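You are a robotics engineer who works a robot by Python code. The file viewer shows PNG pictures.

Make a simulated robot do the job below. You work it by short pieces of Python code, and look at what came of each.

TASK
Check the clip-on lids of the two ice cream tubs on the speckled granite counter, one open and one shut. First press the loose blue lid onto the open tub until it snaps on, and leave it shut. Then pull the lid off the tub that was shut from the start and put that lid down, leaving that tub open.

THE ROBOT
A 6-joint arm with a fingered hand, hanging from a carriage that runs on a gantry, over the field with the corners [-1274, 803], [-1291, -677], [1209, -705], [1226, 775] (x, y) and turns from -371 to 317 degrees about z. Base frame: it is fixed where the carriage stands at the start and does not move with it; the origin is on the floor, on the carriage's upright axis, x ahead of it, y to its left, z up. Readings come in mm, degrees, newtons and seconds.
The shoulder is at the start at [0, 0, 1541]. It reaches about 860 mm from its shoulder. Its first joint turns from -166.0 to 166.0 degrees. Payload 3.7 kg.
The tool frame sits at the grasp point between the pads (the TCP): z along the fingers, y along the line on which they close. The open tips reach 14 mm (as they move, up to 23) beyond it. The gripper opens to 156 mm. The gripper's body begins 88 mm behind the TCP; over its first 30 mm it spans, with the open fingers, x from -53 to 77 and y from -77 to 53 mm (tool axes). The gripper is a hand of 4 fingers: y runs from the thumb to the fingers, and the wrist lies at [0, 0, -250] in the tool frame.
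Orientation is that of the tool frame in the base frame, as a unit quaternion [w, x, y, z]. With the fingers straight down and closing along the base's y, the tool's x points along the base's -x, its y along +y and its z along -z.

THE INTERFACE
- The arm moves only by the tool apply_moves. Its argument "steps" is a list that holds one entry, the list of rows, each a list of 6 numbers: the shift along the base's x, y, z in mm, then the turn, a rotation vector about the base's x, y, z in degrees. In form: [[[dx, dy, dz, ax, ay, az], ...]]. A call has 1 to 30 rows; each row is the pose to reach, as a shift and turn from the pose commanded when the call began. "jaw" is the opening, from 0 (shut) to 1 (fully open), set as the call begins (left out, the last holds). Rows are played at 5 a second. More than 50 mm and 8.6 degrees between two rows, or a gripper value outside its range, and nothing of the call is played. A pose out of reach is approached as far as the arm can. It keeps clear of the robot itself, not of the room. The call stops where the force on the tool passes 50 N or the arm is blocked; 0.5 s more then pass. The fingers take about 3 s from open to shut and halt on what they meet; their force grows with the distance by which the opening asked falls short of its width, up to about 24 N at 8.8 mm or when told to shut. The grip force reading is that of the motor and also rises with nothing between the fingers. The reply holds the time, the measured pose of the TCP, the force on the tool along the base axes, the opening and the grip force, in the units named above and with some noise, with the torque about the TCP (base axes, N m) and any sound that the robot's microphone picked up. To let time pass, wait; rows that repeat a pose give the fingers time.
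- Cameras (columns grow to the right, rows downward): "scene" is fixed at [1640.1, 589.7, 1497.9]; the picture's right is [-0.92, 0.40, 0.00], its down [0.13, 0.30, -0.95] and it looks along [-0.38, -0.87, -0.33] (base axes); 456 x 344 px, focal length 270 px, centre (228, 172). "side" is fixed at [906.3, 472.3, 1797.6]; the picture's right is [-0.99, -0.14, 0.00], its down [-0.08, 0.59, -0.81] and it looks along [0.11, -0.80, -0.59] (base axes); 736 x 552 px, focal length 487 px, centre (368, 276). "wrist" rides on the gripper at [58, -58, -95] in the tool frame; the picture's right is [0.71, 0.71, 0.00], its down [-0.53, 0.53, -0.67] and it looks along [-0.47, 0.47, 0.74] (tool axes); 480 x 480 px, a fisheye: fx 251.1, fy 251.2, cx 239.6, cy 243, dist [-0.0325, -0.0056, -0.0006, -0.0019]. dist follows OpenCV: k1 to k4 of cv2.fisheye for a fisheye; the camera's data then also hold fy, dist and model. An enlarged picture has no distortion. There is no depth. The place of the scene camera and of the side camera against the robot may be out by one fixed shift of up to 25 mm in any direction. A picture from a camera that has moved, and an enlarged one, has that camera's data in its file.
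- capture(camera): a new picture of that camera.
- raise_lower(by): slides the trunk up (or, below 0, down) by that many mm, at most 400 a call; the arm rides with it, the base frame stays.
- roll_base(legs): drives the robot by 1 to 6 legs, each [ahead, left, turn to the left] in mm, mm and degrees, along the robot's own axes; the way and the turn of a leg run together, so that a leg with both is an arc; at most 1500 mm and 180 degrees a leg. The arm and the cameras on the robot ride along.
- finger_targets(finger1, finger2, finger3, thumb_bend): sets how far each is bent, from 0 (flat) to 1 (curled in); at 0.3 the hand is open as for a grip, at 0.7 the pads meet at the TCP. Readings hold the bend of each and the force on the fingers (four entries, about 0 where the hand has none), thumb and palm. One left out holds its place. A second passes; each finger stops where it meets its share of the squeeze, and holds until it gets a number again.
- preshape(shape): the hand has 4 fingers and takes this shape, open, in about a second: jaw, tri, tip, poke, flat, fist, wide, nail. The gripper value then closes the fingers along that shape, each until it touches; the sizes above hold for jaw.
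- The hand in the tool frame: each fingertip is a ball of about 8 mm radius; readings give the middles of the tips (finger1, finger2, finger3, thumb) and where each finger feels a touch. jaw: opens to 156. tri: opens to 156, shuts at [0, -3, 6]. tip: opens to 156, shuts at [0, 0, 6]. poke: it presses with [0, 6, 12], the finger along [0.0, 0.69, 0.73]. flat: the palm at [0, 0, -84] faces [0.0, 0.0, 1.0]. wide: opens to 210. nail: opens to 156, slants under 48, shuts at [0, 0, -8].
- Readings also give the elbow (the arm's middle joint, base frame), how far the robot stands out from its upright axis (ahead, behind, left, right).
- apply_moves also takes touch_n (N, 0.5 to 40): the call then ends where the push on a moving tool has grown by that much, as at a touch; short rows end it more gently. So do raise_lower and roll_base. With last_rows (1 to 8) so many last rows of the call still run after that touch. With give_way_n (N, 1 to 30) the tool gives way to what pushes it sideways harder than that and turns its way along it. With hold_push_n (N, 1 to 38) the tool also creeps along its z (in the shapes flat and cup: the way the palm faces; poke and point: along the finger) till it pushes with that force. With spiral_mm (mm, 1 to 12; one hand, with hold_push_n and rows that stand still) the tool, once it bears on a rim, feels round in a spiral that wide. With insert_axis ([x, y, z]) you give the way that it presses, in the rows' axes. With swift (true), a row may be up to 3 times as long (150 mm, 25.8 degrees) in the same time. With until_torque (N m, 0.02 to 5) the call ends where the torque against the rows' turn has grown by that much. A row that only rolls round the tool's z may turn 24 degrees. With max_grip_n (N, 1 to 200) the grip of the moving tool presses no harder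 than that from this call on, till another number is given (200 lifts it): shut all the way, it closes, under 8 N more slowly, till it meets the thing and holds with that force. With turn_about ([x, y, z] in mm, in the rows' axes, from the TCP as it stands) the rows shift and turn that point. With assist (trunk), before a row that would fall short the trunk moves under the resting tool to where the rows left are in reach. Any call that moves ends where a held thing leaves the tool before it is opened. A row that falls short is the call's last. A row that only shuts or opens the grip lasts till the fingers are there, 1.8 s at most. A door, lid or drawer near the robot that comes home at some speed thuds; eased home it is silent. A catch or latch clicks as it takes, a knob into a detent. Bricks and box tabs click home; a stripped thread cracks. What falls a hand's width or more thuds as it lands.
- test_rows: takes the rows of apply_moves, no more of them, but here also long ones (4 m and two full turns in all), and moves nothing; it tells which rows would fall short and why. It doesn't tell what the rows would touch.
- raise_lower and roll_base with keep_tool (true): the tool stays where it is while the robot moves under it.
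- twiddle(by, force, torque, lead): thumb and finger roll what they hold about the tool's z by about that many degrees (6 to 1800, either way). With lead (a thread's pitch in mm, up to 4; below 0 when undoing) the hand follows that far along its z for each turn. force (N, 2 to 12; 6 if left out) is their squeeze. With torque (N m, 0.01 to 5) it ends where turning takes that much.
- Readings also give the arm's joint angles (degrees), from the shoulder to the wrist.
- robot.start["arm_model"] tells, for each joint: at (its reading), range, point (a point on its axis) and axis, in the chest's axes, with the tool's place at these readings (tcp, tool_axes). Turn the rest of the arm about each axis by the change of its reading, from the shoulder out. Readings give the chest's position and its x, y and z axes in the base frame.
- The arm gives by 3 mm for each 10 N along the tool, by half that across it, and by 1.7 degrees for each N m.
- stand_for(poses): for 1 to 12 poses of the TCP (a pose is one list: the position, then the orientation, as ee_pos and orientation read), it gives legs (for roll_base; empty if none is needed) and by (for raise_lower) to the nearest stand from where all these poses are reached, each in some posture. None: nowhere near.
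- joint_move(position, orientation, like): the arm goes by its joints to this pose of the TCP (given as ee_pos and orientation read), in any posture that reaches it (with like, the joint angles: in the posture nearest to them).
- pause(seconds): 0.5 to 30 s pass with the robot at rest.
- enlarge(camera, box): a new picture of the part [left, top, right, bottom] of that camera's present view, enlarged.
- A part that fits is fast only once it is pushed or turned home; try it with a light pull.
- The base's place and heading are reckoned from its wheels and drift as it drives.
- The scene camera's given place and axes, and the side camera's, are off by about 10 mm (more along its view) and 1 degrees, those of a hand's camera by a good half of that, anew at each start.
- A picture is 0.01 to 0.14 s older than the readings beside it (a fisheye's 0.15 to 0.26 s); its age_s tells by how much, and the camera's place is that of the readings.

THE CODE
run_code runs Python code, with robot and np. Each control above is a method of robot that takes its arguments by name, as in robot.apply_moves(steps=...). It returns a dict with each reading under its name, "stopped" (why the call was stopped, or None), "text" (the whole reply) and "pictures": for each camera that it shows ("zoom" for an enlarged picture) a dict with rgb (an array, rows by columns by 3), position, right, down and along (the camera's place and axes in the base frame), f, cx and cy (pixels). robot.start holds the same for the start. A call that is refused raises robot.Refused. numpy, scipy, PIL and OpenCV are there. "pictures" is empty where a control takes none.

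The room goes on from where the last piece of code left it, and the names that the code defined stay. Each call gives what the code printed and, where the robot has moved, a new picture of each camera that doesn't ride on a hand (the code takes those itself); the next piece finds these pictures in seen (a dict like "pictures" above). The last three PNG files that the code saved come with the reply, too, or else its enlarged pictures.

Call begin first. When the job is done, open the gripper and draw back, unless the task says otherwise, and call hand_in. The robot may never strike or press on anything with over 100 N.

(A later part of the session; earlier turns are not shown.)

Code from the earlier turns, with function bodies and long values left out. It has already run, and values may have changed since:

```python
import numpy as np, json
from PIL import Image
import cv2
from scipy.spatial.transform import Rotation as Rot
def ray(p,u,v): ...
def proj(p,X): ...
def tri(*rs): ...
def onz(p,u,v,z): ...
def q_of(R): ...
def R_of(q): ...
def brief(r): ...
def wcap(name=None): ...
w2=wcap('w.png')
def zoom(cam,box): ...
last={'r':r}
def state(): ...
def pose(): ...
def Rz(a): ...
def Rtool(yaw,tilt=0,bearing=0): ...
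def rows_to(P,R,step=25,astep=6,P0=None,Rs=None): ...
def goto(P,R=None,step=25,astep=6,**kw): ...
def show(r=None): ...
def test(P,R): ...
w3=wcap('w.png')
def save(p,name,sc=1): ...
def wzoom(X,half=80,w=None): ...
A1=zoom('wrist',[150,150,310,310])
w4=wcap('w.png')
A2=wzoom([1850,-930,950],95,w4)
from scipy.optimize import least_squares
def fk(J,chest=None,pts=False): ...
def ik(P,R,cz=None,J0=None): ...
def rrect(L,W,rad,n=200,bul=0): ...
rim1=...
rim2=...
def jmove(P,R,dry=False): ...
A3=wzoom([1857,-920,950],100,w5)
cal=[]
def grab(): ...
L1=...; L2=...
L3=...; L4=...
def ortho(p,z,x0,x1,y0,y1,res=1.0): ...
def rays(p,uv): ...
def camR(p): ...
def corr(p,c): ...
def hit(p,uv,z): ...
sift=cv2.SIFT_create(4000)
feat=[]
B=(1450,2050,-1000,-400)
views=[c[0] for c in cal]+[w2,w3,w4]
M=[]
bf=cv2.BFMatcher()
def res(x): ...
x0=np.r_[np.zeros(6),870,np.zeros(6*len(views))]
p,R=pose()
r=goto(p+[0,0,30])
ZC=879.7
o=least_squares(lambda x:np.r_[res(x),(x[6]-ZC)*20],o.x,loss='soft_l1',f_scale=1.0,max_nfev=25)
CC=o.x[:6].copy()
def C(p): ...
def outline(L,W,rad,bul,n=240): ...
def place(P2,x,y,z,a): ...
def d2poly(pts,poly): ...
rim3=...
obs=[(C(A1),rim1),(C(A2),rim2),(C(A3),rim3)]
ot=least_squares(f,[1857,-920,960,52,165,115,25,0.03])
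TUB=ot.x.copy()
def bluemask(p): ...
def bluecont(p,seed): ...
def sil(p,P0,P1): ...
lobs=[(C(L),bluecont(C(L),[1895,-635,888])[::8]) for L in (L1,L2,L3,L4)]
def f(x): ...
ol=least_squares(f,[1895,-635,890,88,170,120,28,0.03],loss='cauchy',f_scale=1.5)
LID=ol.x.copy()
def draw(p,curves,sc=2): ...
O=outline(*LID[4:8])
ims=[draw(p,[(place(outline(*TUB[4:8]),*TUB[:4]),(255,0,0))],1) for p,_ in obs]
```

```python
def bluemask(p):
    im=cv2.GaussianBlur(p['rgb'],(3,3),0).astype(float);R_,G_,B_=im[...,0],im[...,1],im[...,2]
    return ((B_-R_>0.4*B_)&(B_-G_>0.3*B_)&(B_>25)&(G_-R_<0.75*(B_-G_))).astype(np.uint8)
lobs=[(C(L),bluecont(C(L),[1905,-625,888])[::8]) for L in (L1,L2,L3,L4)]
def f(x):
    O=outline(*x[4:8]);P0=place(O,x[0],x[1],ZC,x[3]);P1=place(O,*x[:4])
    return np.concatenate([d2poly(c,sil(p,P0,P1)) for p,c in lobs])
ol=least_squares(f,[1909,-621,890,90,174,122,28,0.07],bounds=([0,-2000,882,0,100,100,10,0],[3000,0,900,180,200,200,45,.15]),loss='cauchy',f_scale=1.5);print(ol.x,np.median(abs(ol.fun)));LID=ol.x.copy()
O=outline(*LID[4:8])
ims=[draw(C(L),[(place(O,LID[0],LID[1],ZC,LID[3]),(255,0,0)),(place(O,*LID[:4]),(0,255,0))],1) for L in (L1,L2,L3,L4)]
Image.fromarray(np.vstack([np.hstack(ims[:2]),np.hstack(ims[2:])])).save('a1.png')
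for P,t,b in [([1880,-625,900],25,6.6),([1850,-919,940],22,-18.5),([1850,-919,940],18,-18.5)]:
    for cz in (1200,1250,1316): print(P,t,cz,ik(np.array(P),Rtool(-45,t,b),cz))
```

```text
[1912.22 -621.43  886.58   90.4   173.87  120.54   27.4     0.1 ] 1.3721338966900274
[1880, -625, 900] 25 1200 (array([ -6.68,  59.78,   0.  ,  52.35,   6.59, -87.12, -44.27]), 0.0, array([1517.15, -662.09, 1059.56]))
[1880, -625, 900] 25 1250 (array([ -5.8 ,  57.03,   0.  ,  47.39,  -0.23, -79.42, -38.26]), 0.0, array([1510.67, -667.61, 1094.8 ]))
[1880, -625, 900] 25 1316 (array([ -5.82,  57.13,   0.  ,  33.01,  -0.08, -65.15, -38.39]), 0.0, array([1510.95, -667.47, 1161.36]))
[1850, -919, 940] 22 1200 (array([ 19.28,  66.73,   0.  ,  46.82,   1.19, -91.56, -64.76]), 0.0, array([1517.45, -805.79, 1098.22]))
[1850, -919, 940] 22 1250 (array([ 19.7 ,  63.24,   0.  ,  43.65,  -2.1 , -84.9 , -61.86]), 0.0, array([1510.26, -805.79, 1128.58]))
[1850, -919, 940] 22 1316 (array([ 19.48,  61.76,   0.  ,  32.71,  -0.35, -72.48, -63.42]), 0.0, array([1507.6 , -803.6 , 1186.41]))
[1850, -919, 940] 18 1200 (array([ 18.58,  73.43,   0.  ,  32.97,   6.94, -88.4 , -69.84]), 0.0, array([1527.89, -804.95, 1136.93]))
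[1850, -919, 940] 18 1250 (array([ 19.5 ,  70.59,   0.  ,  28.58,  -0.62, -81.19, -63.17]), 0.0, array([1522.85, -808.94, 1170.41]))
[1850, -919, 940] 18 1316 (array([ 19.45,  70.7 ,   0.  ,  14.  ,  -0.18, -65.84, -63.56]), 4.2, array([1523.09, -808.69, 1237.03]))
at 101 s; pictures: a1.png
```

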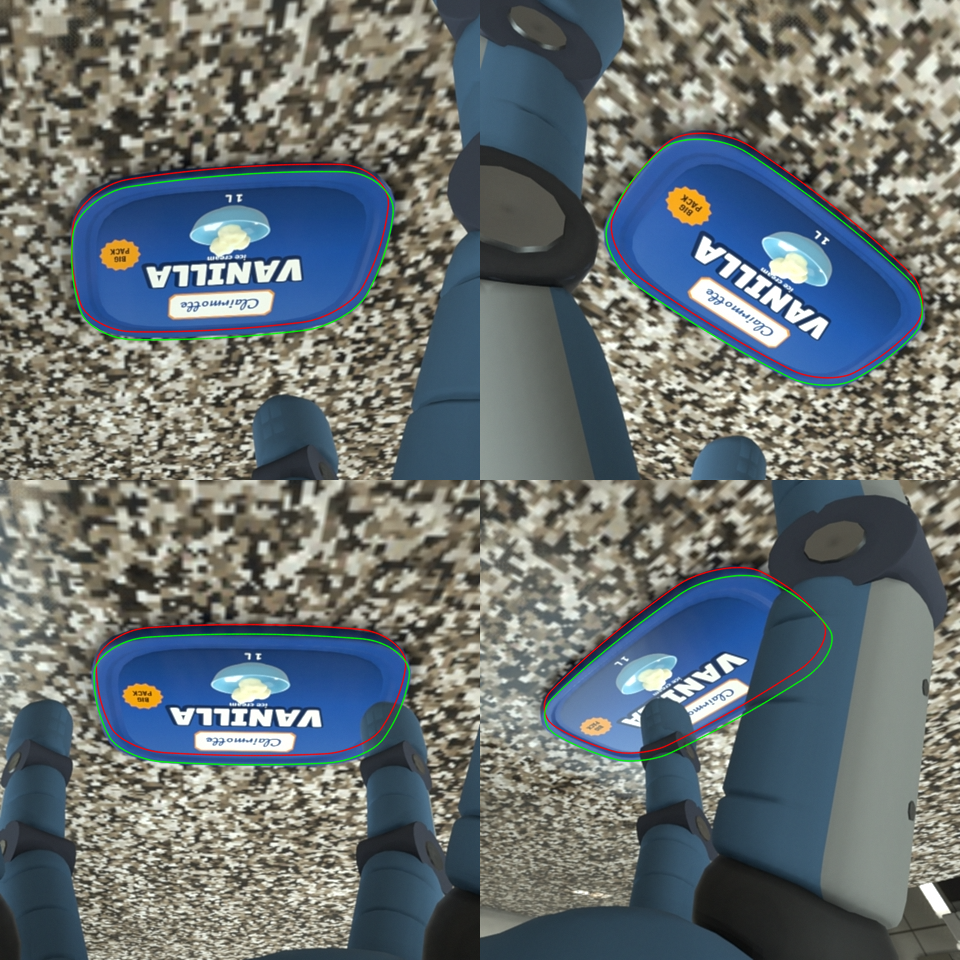

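```python
r=robot.raise_lower(by=15);last['r']=r;print(r['chest position'])
r=goto([1760,-620,975],Rtool(-45),jaw=0.0);show()
r=robot.apply_moves(steps=[[[0]*6]*8],jaw=0.0);last['r']=r
SH=np.array([1209.,-703.])
def bearing(P):
    c=np.array(last['r']['chest position']);return float(np.degrees(np.arctan2(P[1]-c[1],P[0]-c[0])))
PL=np.array([1895,-623.,950])
RL=Rtool(-45,30,bearing(PL))
jmove(PL,RL)
state();print(last['r']['fingertips'],last['r']['chest position'])
w=wcap('w.png')
```

```text
[1208.6, -702.4, 1332.6]
pos [1756.5, -620.8, 973.9] F [-0.1, 0.8, 0.9] M [0.03, 0.0, 0.0] w 140.8 gf 0.1 ff [0.1, 0.1, 0.1, 0.1, 0.1, 0.0] elbow [1500.6, -658.5, 1161.4] J [-7.7, 53.6, 0.0, 58.1, -0.2, -111.6, -36.6] stop None
    ["joints allow a turn about the tool's z of: [210.0, -130.0]"]
J [ -5.89  54.91   0.    42.73  -0.01 -67.65 -38.39] err 0.0 elbow [1504.52 -668.2  1166.29] tips box [1720.36 -657.93  924.09] [1926.79 -585.69  968.94]
pos [1894.9, -623.2, 949.3] F [-0.5, -0.1, 0.7] M [0.0, -0.02, -0.01] w 34.2 gf 0.1 ff [0.0, 0.0, 0.0, 0.0, 0.0, 0.0] elbow [1504.7, -668.6, 1165.2] J [-5.9, 54.8, 0.0, 42.8, 0.2, -67.6, -38.9] stop None
[[16.7, 0.5, 6.6], [-0.1, 18.2, 7.0], [-16.7, 0.1, 6.0], [0.1, -18.1, 6.3]] [1208.6, -702.4, 1332.6]
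at 107 s; pictures: scene, side, w.png
```

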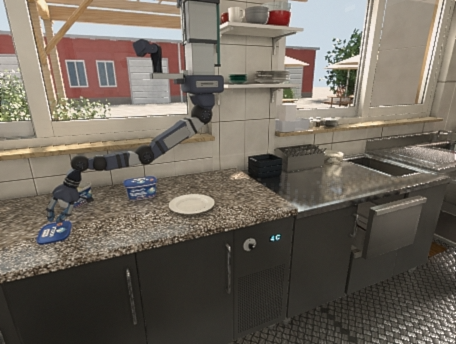

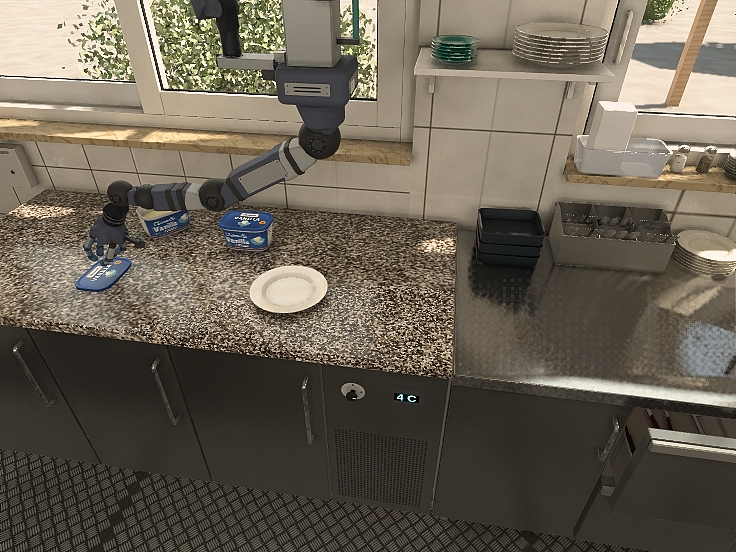

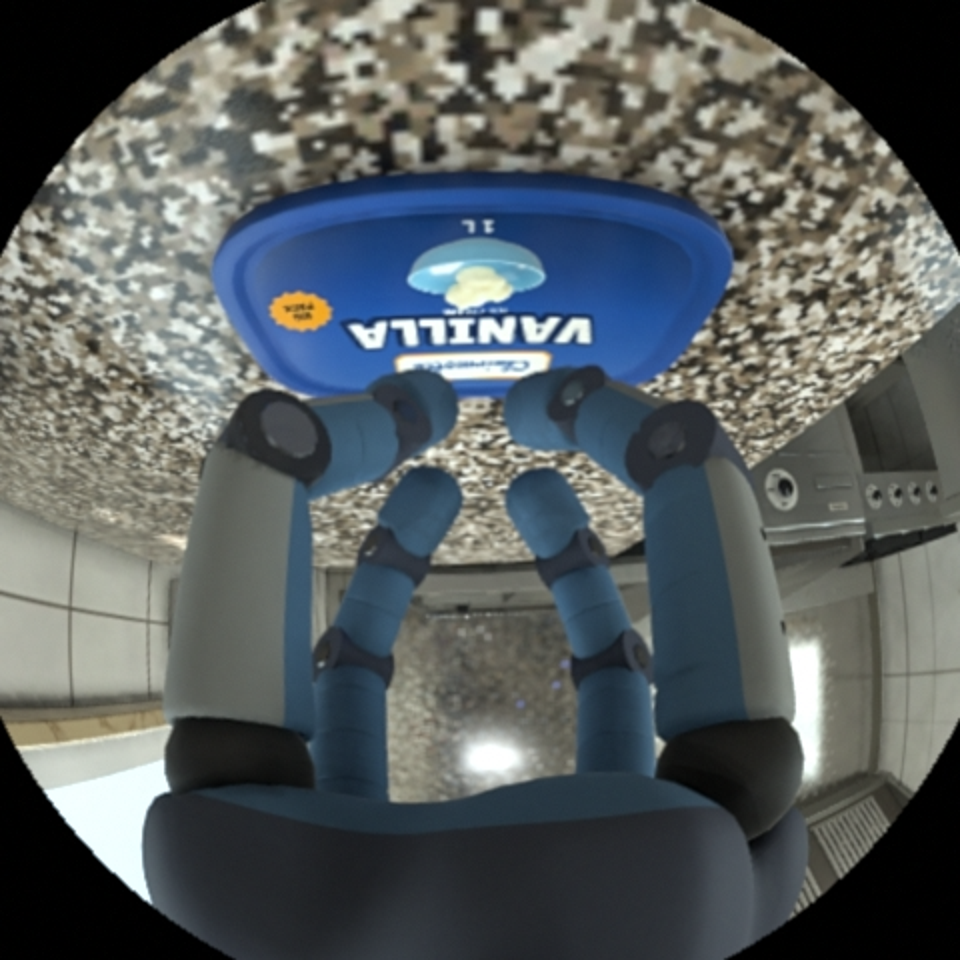

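```python
r=robot.apply_moves(steps=[[[0]*6]*6],jaw=0.2);last['r']=r;print(r['fingertips'])
goto([1897,-622.5,925],RL,step=8);show()
r=goto([1897,-622.5,895],RL,step=1.5,touch_n=3);show()
r=state();show();p,R=pose();print(p+np.array(r['fingertips'])@R.T)
w=wcap('w.png')
```

```text
[[23.7, -0.1, 5.4], [0.7, 22.9, 6.2], [-24.3, -0.7, 5.9], [0.2, -22.1, 5.9]]
pos [1895.7, -621.8, 925.6] F [-0.6, -0.6, -0.3] M [-0.03, 0.01, 0.01] w 31.6 gf 0.1 ff [0.0, 0.0, 0.1, 0.0, 0.0, 0.0] elbow [1509.8, -670.5, 1173.1] J [-5.5, 56.3, 0.0, 34.3, -1.3, -60.8, -37.5] stop None
    ["joints allow a turn about the tool's z of: [210.0, -130.0]"]
STOPPED stopped in row 11: the force on the tool changed by as much as was asked; the commanded pose now lies on the row's line, as far along as the tool got
pos [1897.6, -622.7, 913.9] F [-0.2, 0.9, 3.2] M [-0.02, 0.03, 0.01] w 30.7 gf 0.0 ff [0.0, 0.0, 0.0, 0.1, 2.4, 0.1] elbow [1513.2, -663.3, 1182.1] J [-6.0, 57.5, 0.0, 29.2, 0.3, -56.7, -38.9] stop stopped in row 11: the force on the tool changed by as much as was asked; the commanded pose now lies on the row's line, as far along as the tool got
    ['touch: [-, -, -, [5.7, -24.0, 14.7]]', "joints allow a turn about the tool's z of: [210.0, -130.0]", "stopped in row 11: the force on the tool changed by as much as was asked; the commanded pose now lies on the row's line, as far along as the tool got"]
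pos [1897.7, -622.8, 913.9] F [0.9, -0.6, 2.8] M [0.0, 0.07, -0.02] w 31.5 gf 0.1 ff [0.0, 0.0, 0.1, 0.0, 2.8, 0.1] elbow [1512.3, -666.6, 1179.4] J [-5.9, 57.5, 0.0, 29.2, 0.3, -56.7, -38.9] stop None
    ['mean force: [0.23, 0.75, 2.32]', 'touch: [-, -, -, [4.3, -25.5, 14.8]]']
[[1885.49 -605.66  901.74]
 [1914.11 -605.97  917.21]
 [1915.42 -640.31  916.15]
 [1887.22 -637.77  900.14]]
at 114 s; pictures: scene, side, w.png
```

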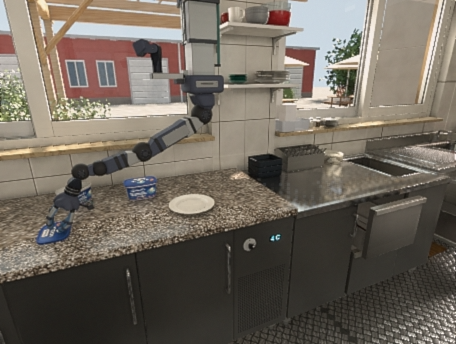

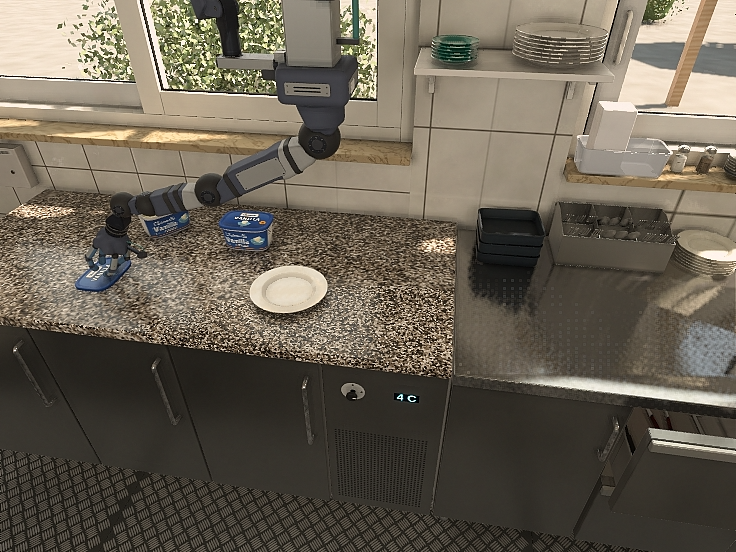

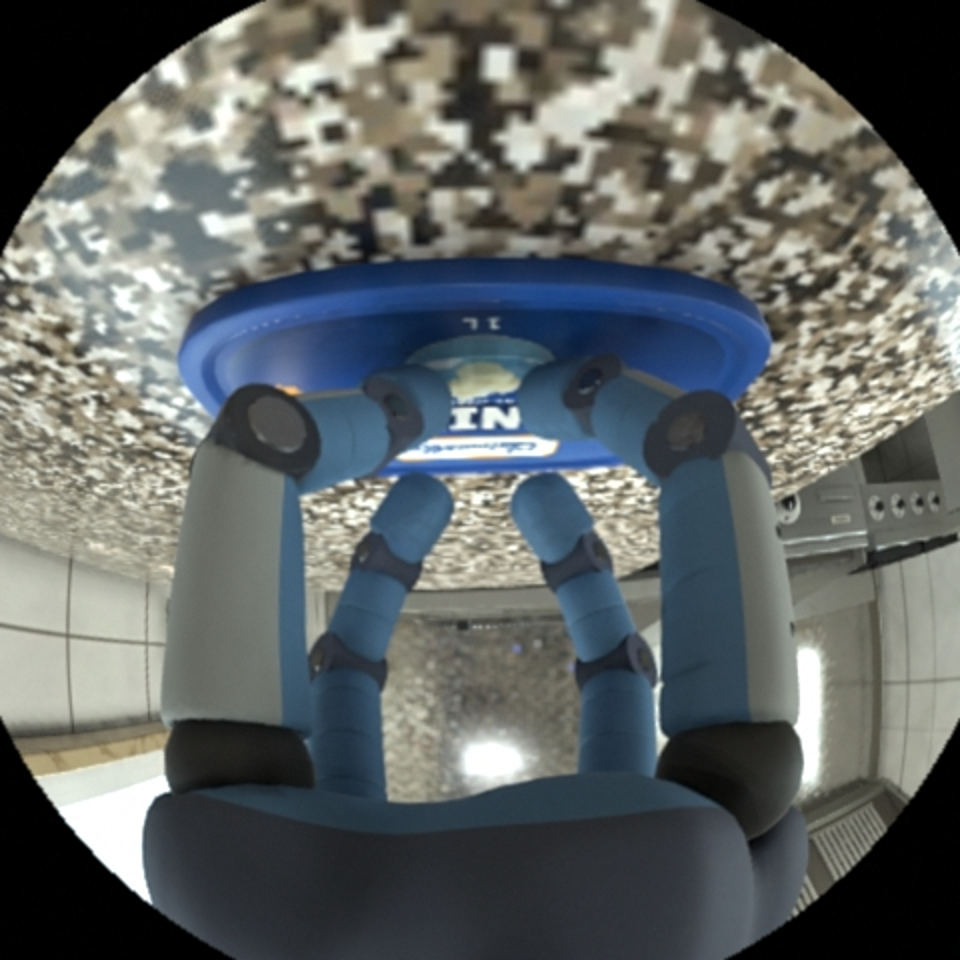

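```python
b=bearing([1897,-622.5])
RL2=Rtool(-45+b,30,b)
goto([1897,-622,913],RL2,step=2,astep=2);r=state();show()
d=np.array([np.cos(np.radians(b)),np.sin(np.radians(b)),0])
r=robot.apply_moves(steps=[[list(-d*5*k)+[0,0,0] for k in range(1,7)]]);last['r']=r;show()
r=state();show()
w=wcap('w.png')
```

```text
pos [1898.0, -620.7, 912.8] F [1.3, 1.2, 3.5] M [-0.03, 0.0, 0.0] w 32.4 gf 0.0 ff [0.1, 0.1, 0.1, 0.0, 2.8, 0.0] elbow [1512.4, -669.0, 1176.3] J [-5.8, 57.4, 0.0, 29.6, -0.5, -57.0, -44.4] stop None
    ['mean force: [0.9, 0.45, 2.44]', 'touch: [-, -, -, [5.7, -26.1, 15.2]]']
pos [1869.7, -625.6, 912.9] F [0.4, 1.0, 1.5] M [-0.04, 0.0, -0.03] w 32.8 gf 0.0 ff [0.1, 0.0, 0.0, 0.0, 2.8, 0.1] elbow [1477.1, -673.9, 1127.5] J [-5.7, 46.5, 0.0, 51.9, -0.9, -68.5, -44.2] stop None
    ['touch: [-, -, -, [5.6, -24.6, 14.8]]', "joints allow a turn about the tool's z of: [210.0, -130.0]"]
pos [1868.3, -625.1, 912.6] F [-0.7, 0.6, 4.5] M [-0.04, 0.03, -0.03] w 31.2 gf 0.0 ff [0.1, 0.0, 0.0, 0.1, 4.1, 0.0] elbow [1477.1, -673.9, 1127.5] J [-5.7, 46.5, 0.0, 52.1, -0.8, -68.8, -44.2] stop None
    ['mean force: [0.55, -0.27, 3.36]', 'touch: [-, -, -, [5.2, -25.3, 15.4]]']
at 118 s; pictures: scene, side, w.png
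```

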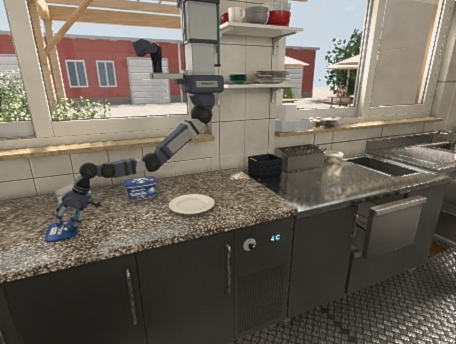

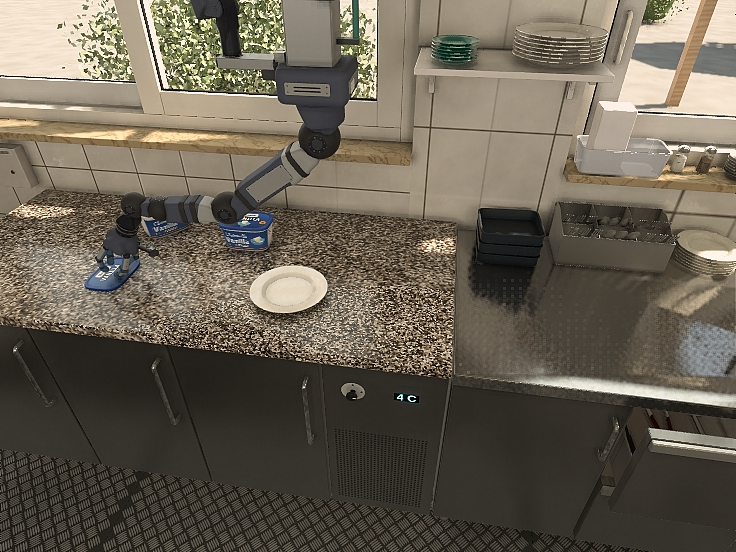

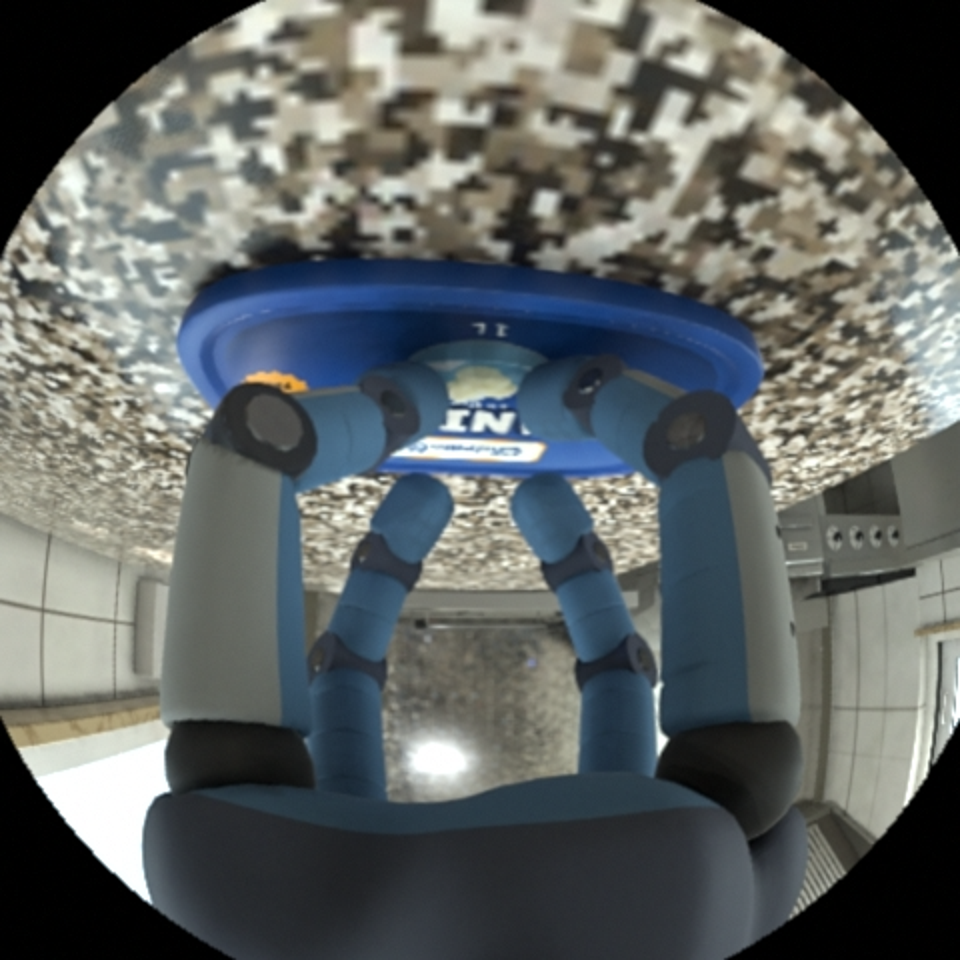

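```python
r=robot.apply_moves(steps=[[list(-d*5*k)+[0,0,0] for k in range(1,23)]]);last['r']=r;show()
r=state();show()
w=wcap('w.png')
p,R=pose()
r=goto(p+[0,0,15],R,step=5);show()
r=robot.raise_lower(by=70);last['r']=r;show();print(r['chest position'])
```

```text
pos [1758.2, -638.7, 913.5] F [0.9, 0.2, 3.6] M [-0.08, 0.03, 0.03] w 32.5 gf 0.1 ff [0.0, 0.1, 0.0, 0.0, 3.5, 0.0] elbow [1407.5, -707.8, 1053.7] J [2.1, 29.3, 0.0, 87.5, -53.7, -85.0, 1.9] stop None
    ['touch: [-, -, -, [4.5, -26.2, 15.7]]', "joints allow a turn about the tool's z of: [190.0, -180.0]"]
pos [1758.4, -638.9, 913.2] F [-2.0, -1.8, 5.1] M [-0.13, 0.04, 0.02] w 31.0 gf 0.0 ff [0.0, 0.0, 0.1, 0.0, 5.2, 0.1] elbow [1408.4, -707.9, 1057.8] J [2.1, 29.5, 0.0, 87.1, -54.0, -85.1, 2.2] stop None
    ['mean force: [-1.07, -1.36, 4.21]', 'touch: [-, -, -, [5.2, -25.8, 14.9]]']
pos [1755.8, -637.9, 927.9] F [-0.9, -0.6, -0.6] M [0.01, -0.04, 0.01] w 31.9 gf 0.1 ff [0.0, 0.0, 0.0, 0.0, 0.1, 0.1] elbow [1431.6, -714.8, 1078.5] J [3.9, 35.3, 0.0, 83.5, -81.9, -84.8, 28.6] stop None
    ["joints allow a turn about the tool's z of: [140.0, -200.0]"]
pos [1756.2, -639.0, 997.6] F [0.2, 0.5, -1.1] M [0.03, 0.0, 0.01] w 31.9 gf 0.1 ff [0.0, 0.0, 0.0, 0.0, 0.0, 0.0] elbow [1435.4, -716.0, 1148.4] J [4.0, 35.8, 0.0, 83.0, -82.9, -84.8, 29.5] stop None
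[1208.6, -700.7, 1402.7]
at 125 s; pictures: scene, side, w.png
```

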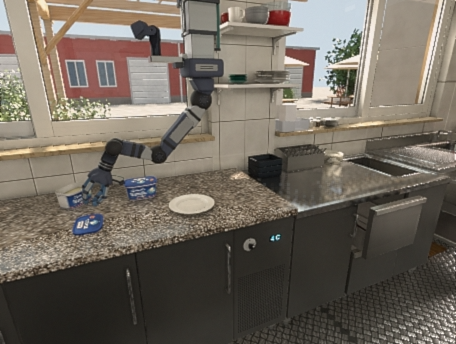

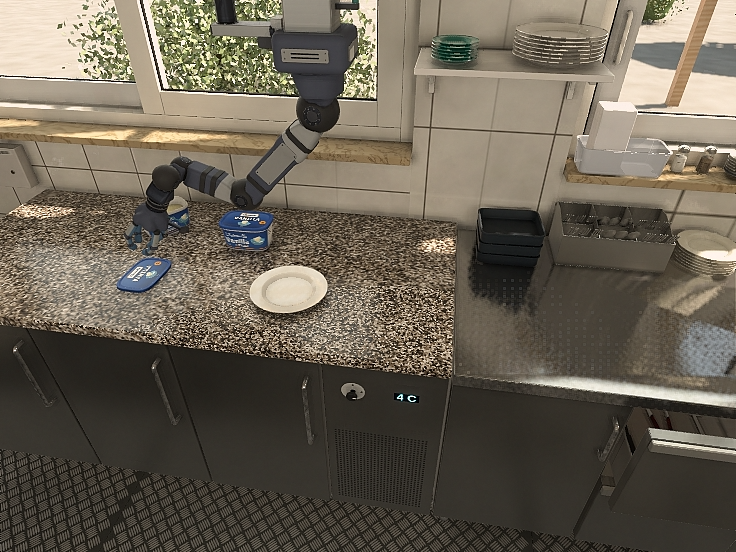

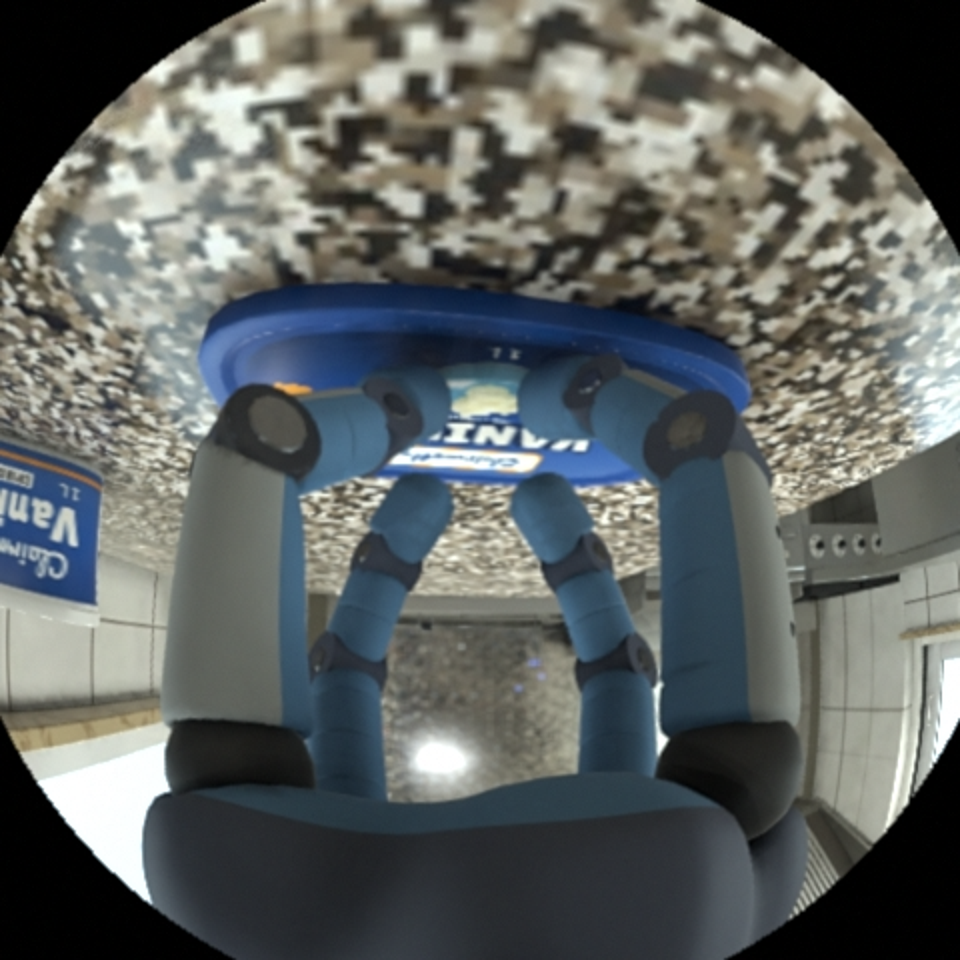

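```python
r=robot.raise_lower(by=60);last['r']=r;print(r['chest position'])
r=robot.preshape(shape='tip');r=robot.apply_moves(steps=[[[0]*6]*8],jaw=1.0);last['r']=r
TUB0=TUB.copy()
cz=r['chest position'][2]
b=bearing(TUB[:2])
RT=Rtool(TUB[3]-180,19,b)
PT=np.array([TUB[0],TUB[1],947+cz-1270])
PT[:2]-=2*np.array([np.cos(np.radians(b)),np.sin(np.radians(b))])
jmove(PT,RT)
r=state();print(r['fingertips'],r['bend'])
w=wcap();A4=wzoom(TUB[:3],90,w)
Image.fromarray(draw(C(A4),[(place(outline(*TUB[4:8]),*TUB[:4]),(255,0,0))],2)).save('a1.png')
```

```text
[1209.3, -701.6, 1462.2]
J [ 19.46  66.86   0.    33.82  -0.02 -81.7   18.73] err 0.0 elbow [1517.87 -806.38 1361.29] tips box [ 1672.36 -1008.72  1020.44] [1940.13 -565.06 1161.98]
pos [1848.3, -918.2, 1139.5] F [0.0, -0.1, 0.1] M [0.01, 0.0, 0.0] w 155.2 gf 0.0 ff [0.1, 0.0, 0.1, 0.1, 0.0, 0.0] elbow [1518.9, -806.3, 1365.6] J [19.4, 67.3, 0.0, 32.7, 0.1, -81.1, 18.7] stop None
[[114.6, 0.1, -11.3], [-0.1, 85.3, 6.6], [-114.3, 0.0, -11.2], [-0.4, -86.2, 5.7]] [0.0, 0.3, 0.02, 0.3]
at 132 s; pictures: scene, side, a1.png
```

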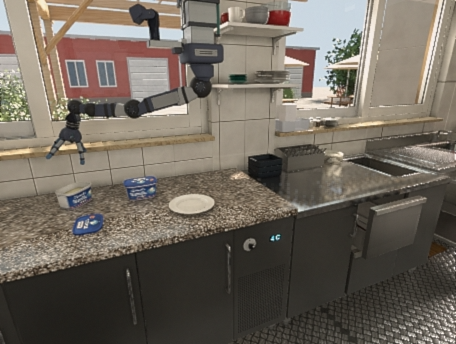

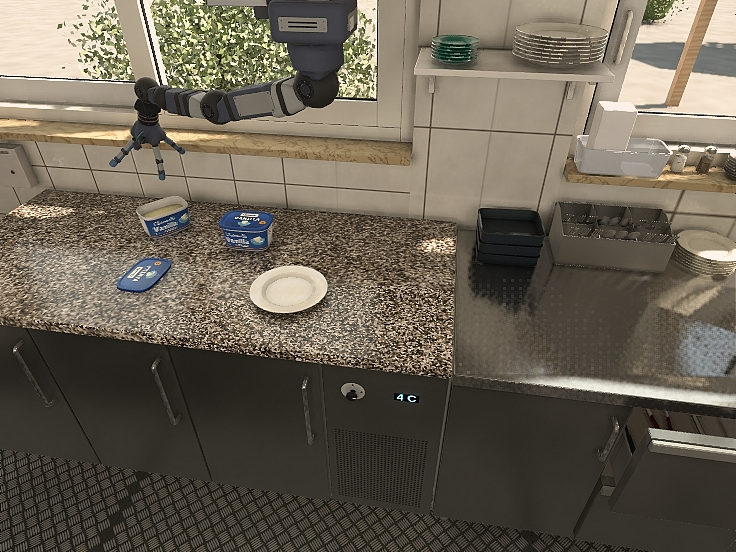

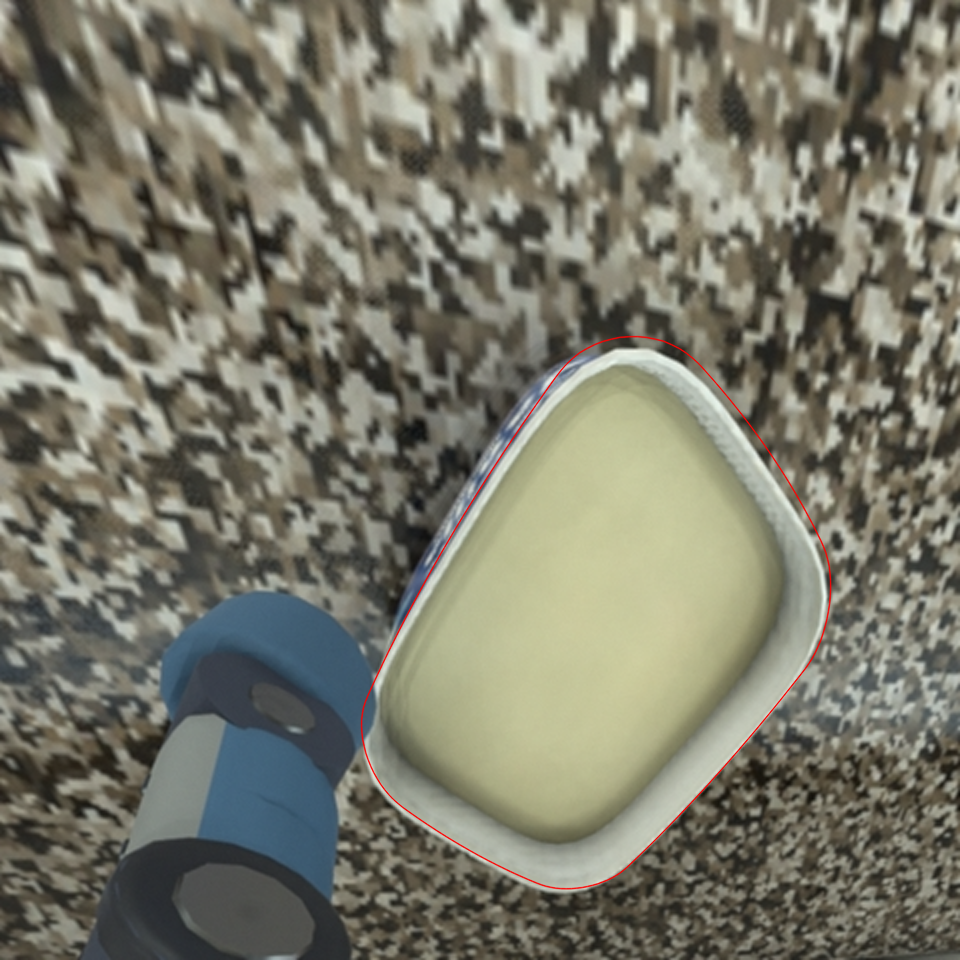

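```python
rim4=np.array([(612,349),(650,348),(690,366),(735,415),(775,470),(818,548),(828,600),(820,645),(790,690),(720,768),(650,842),(610,878),(570,891),(530,883),(450,843),(385,797),(363,750),(385,665),(420,585),(470,500),(530,413),(575,368)])/2
obs=[(C(A1),rim1),(C(A2),rim2),(C(A3),rim3),(C(A4),rim4)]
def f(x): 
    P=place(outline(*x[4:8]),*x[:4]);return np.concatenate([d2poly(r,proj(p,P)) for p,r in obs])
ot=least_squares(f,TUB);print(ot.x,np.std(ot.fun));TUB=ot.x.copy();TUB0=TUB.copy()
p,R=pose()
PT=np.array([TUB[0],TUB[1],p[2]]);PT[:2]-=3*np.array([np.cos(np.radians(b)),np.sin(np.radians(b))])
print(ik(PT,RT))
r=robot.raise_lower(by=-110);last['r']=r;show()
r=state();w=wcap();A5=w
Image.fromarray(draw(C(w),[(place(outline(*TUB[4:8]),*TUB[:4]),(255,0,0))],2)).save('w.png')
```

```text
[1849.93 -919.49  969.41   52.29  163.89  114.03   23.28    0.1 ] 1.4040179530139472
(array([ 19.51,  66.33,   0.  ,  35.05,  -0.16, -82.39,  18.82]), 0.0, array([1516.86, -806.37, 1358.26]))
pos [1847.5, -919.6, 1030.1] F [0.7, 0.9, -0.9] M [-0.01, 0.01, -0.01] w 155.2 gf 0.0 ff [0.0, 0.0, 0.1, 0.0, 0.1, 0.0] elbow [1519.0, -805.9, 1257.3] J [19.3, 67.0, 0.0, 32.8, 0.8, -81.0, 18.1] stop None
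at 135 s; pictures: scene, side, w.png
```

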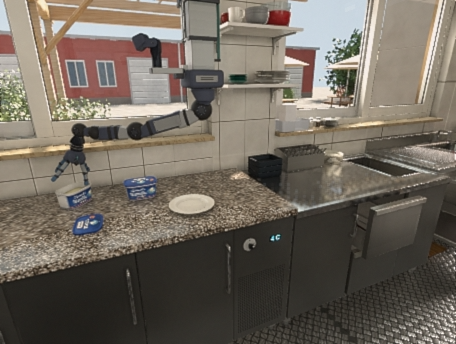

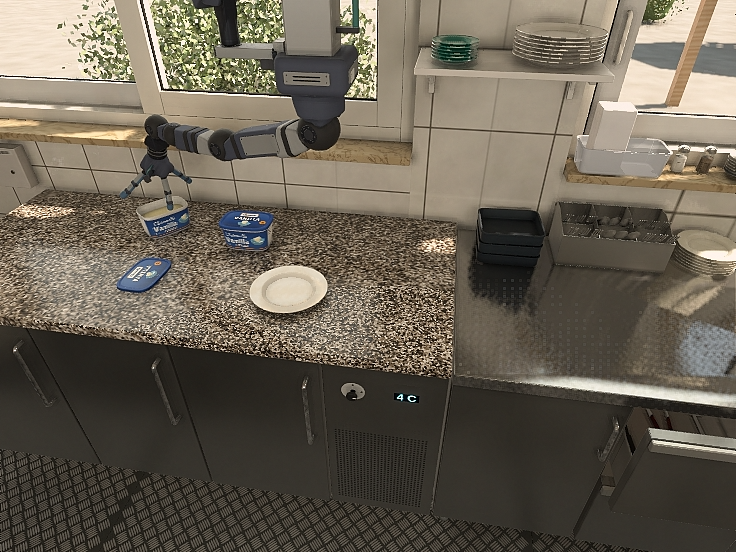

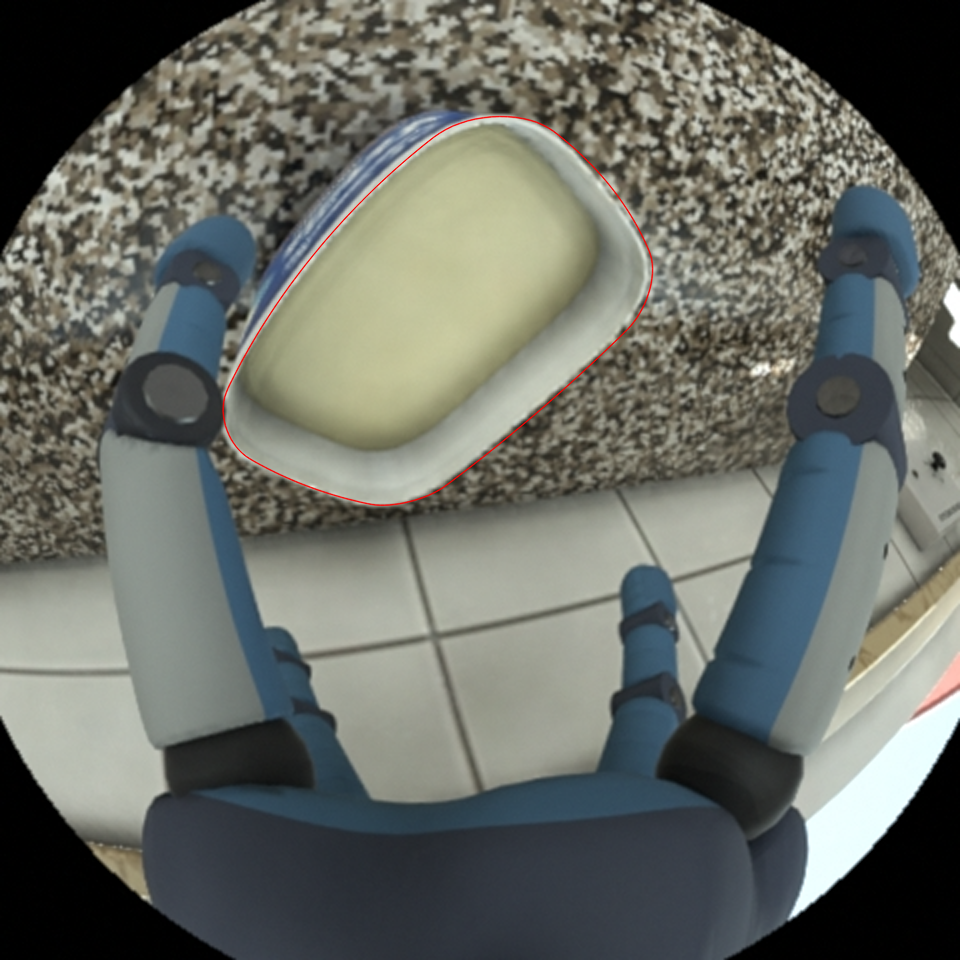

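```python
r=robot.raise_lower(by=-83,touch_n=2.0);last['r']=r;show()
r=state();show();w=wcap()
def tipsb():
    p,R=pose();return p+np.array(last['r']['fingertips'])@R.T
print((tipsb()-TUB[:3])@Rz(TUB[3]))
Image.fromarray(draw(C(w),[(place(outline(*TUB[4:8]),*TUB[:4]),(255,0,0))],2)).save('w.png')
save(zoom('scene',[35,150,125,218]),'z1.png',2)
```

```text
pos [1847.5, -919.4, 946.4] F [0.4, -0.3, -0.1] M [0.02, 0.01, -0.01] w 155.2 gf 0.0 ff [0.0, 0.1, 0.1, 0.1, 0.0, 0.1] elbow [1519.1, -806.5, 1171.0] J [19.3, 67.4, 0.0, 32.9, 0.8, -81.4, 18.1] stop None
pos [1847.7, -919.4, 946.6] F [-0.2, 0.0, -0.8] M [-0.02, -0.01, 0.02] w 155.2 gf 0.0 ff [0.0, 0.0, 0.0, 0.0, 0.0, 0.0] elbow [1519.1, -806.5, 1171.0] J [19.3, 67.4, 0.0, 32.9, 0.9, -81.4, 18.0] stop None
    ['mean force: [-0.13, -0.01, -0.2]']
[[ 111.5     7.4    -0.26]
 [  -1.87  -81.36   -2.78]
 [-116.12    3.08  -24.02]
 [   0.09   82.06  -54.8 ]]
at 141 s; pictures: scene, side, w.png, z1.png
```

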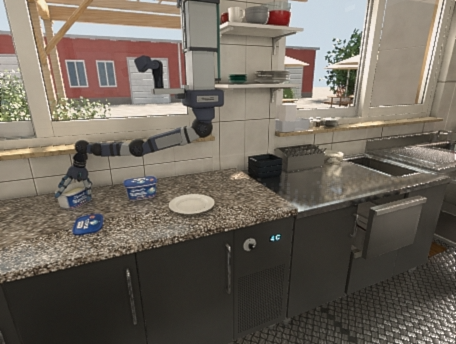

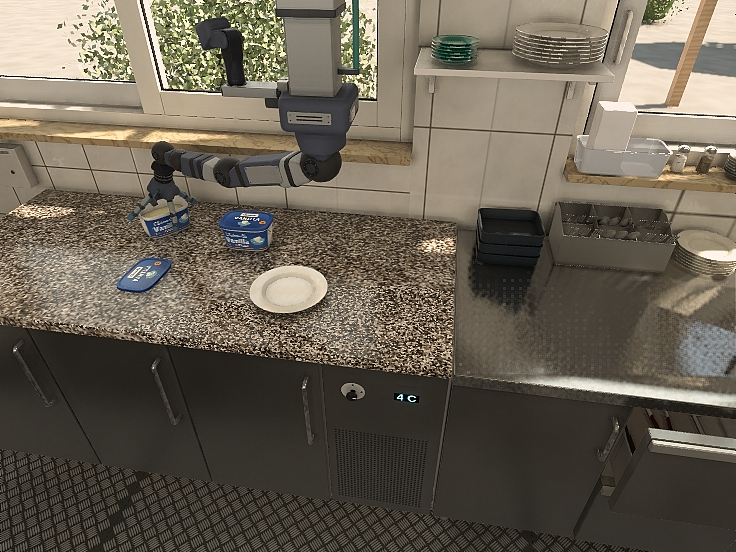

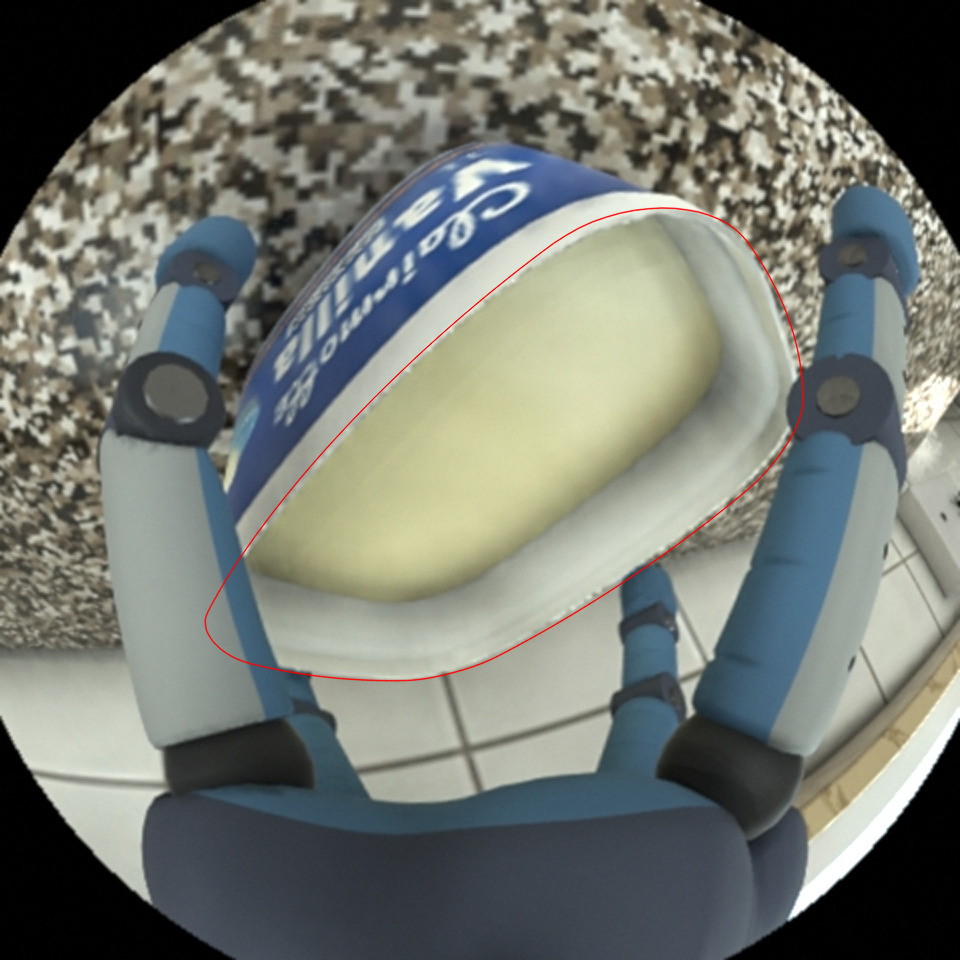

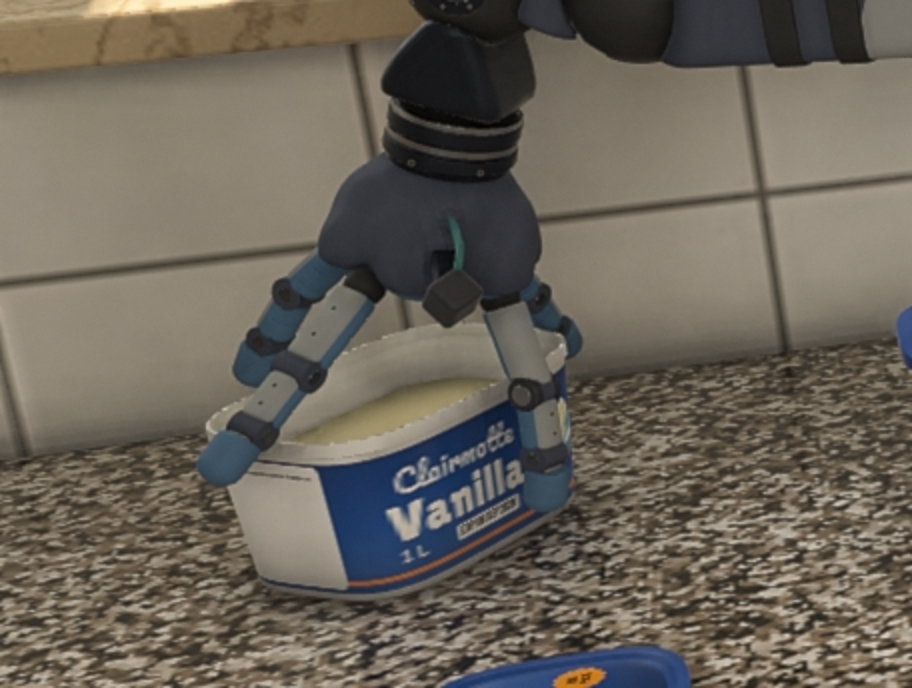

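```python
r=robot.apply_moves(steps=[[[0]*6]*12],jaw=0.55,max_grip_n=6);last['r']=r;show()
r=state();show();w=wcap()
print((tipsb()-TUB[:3])@Rz(TUB[3]))
Image.fromarray(draw(C(w),[(place(outline(*TUB[4:8]),*TUB[:4]),(255,0,0))],2)).save('w.png')
save(zoom('scene',[35,150,125,218]),'z1.png',2)
```

```text
pos [1847.7, -918.1, 947.7] F [0.2, -2.2, 2.0] M [0.27, -0.09, 0.01] w 106.8 gf 5.5 ff [5.5, 5.9, 6.2, 0.0, 5.3, 0.0] elbow [1518.0, -807.3, 1169.4] J [19.7, 67.1, 0.0, 33.8, -2.3, -82.0, 20.8] stop None
    ['mean force: [0.03, -0.66, 0.88]', 'touch: [[82.5, -0.9, -13.5], [0.1, 54.3, 5.3], [-79.2, -1.1, -31.9], [0.3, -59.9, 7.7]]', "joints allow a turn about the tool's z of: [160.0, -190.0]"]
pos [1847.7, -918.1, 947.7] F [-0.3, -1.6, 2.3] M [0.2, -0.08, 0.02] w 106.8 gf 6.5 ff [5.4, 5.9, 6.3, 0.0, 5.3, 0.0] elbow [1518.0, -807.3, 1169.4] J [19.7, 67.1, 0.0, 33.8, -2.2, -82.0, 20.7] stop None
    ['mean force: [-1.0, -2.13, 2.19]', 'touch: [[82.6, -1.4, -14.8], [0.4, 55.5, 4.5], [-79.3, -0.6, -32.3], [0.1, -59.4, 8.2]]']
[[ 100.7     5.34   -9.69]
 [  -0.33  -56.75   -8.71]
 [-100.94    0.41  -31.75]
 [   1.62   62.78  -46.91]]
at 145 s; pictures: scene, side, w.png, z1.png
```

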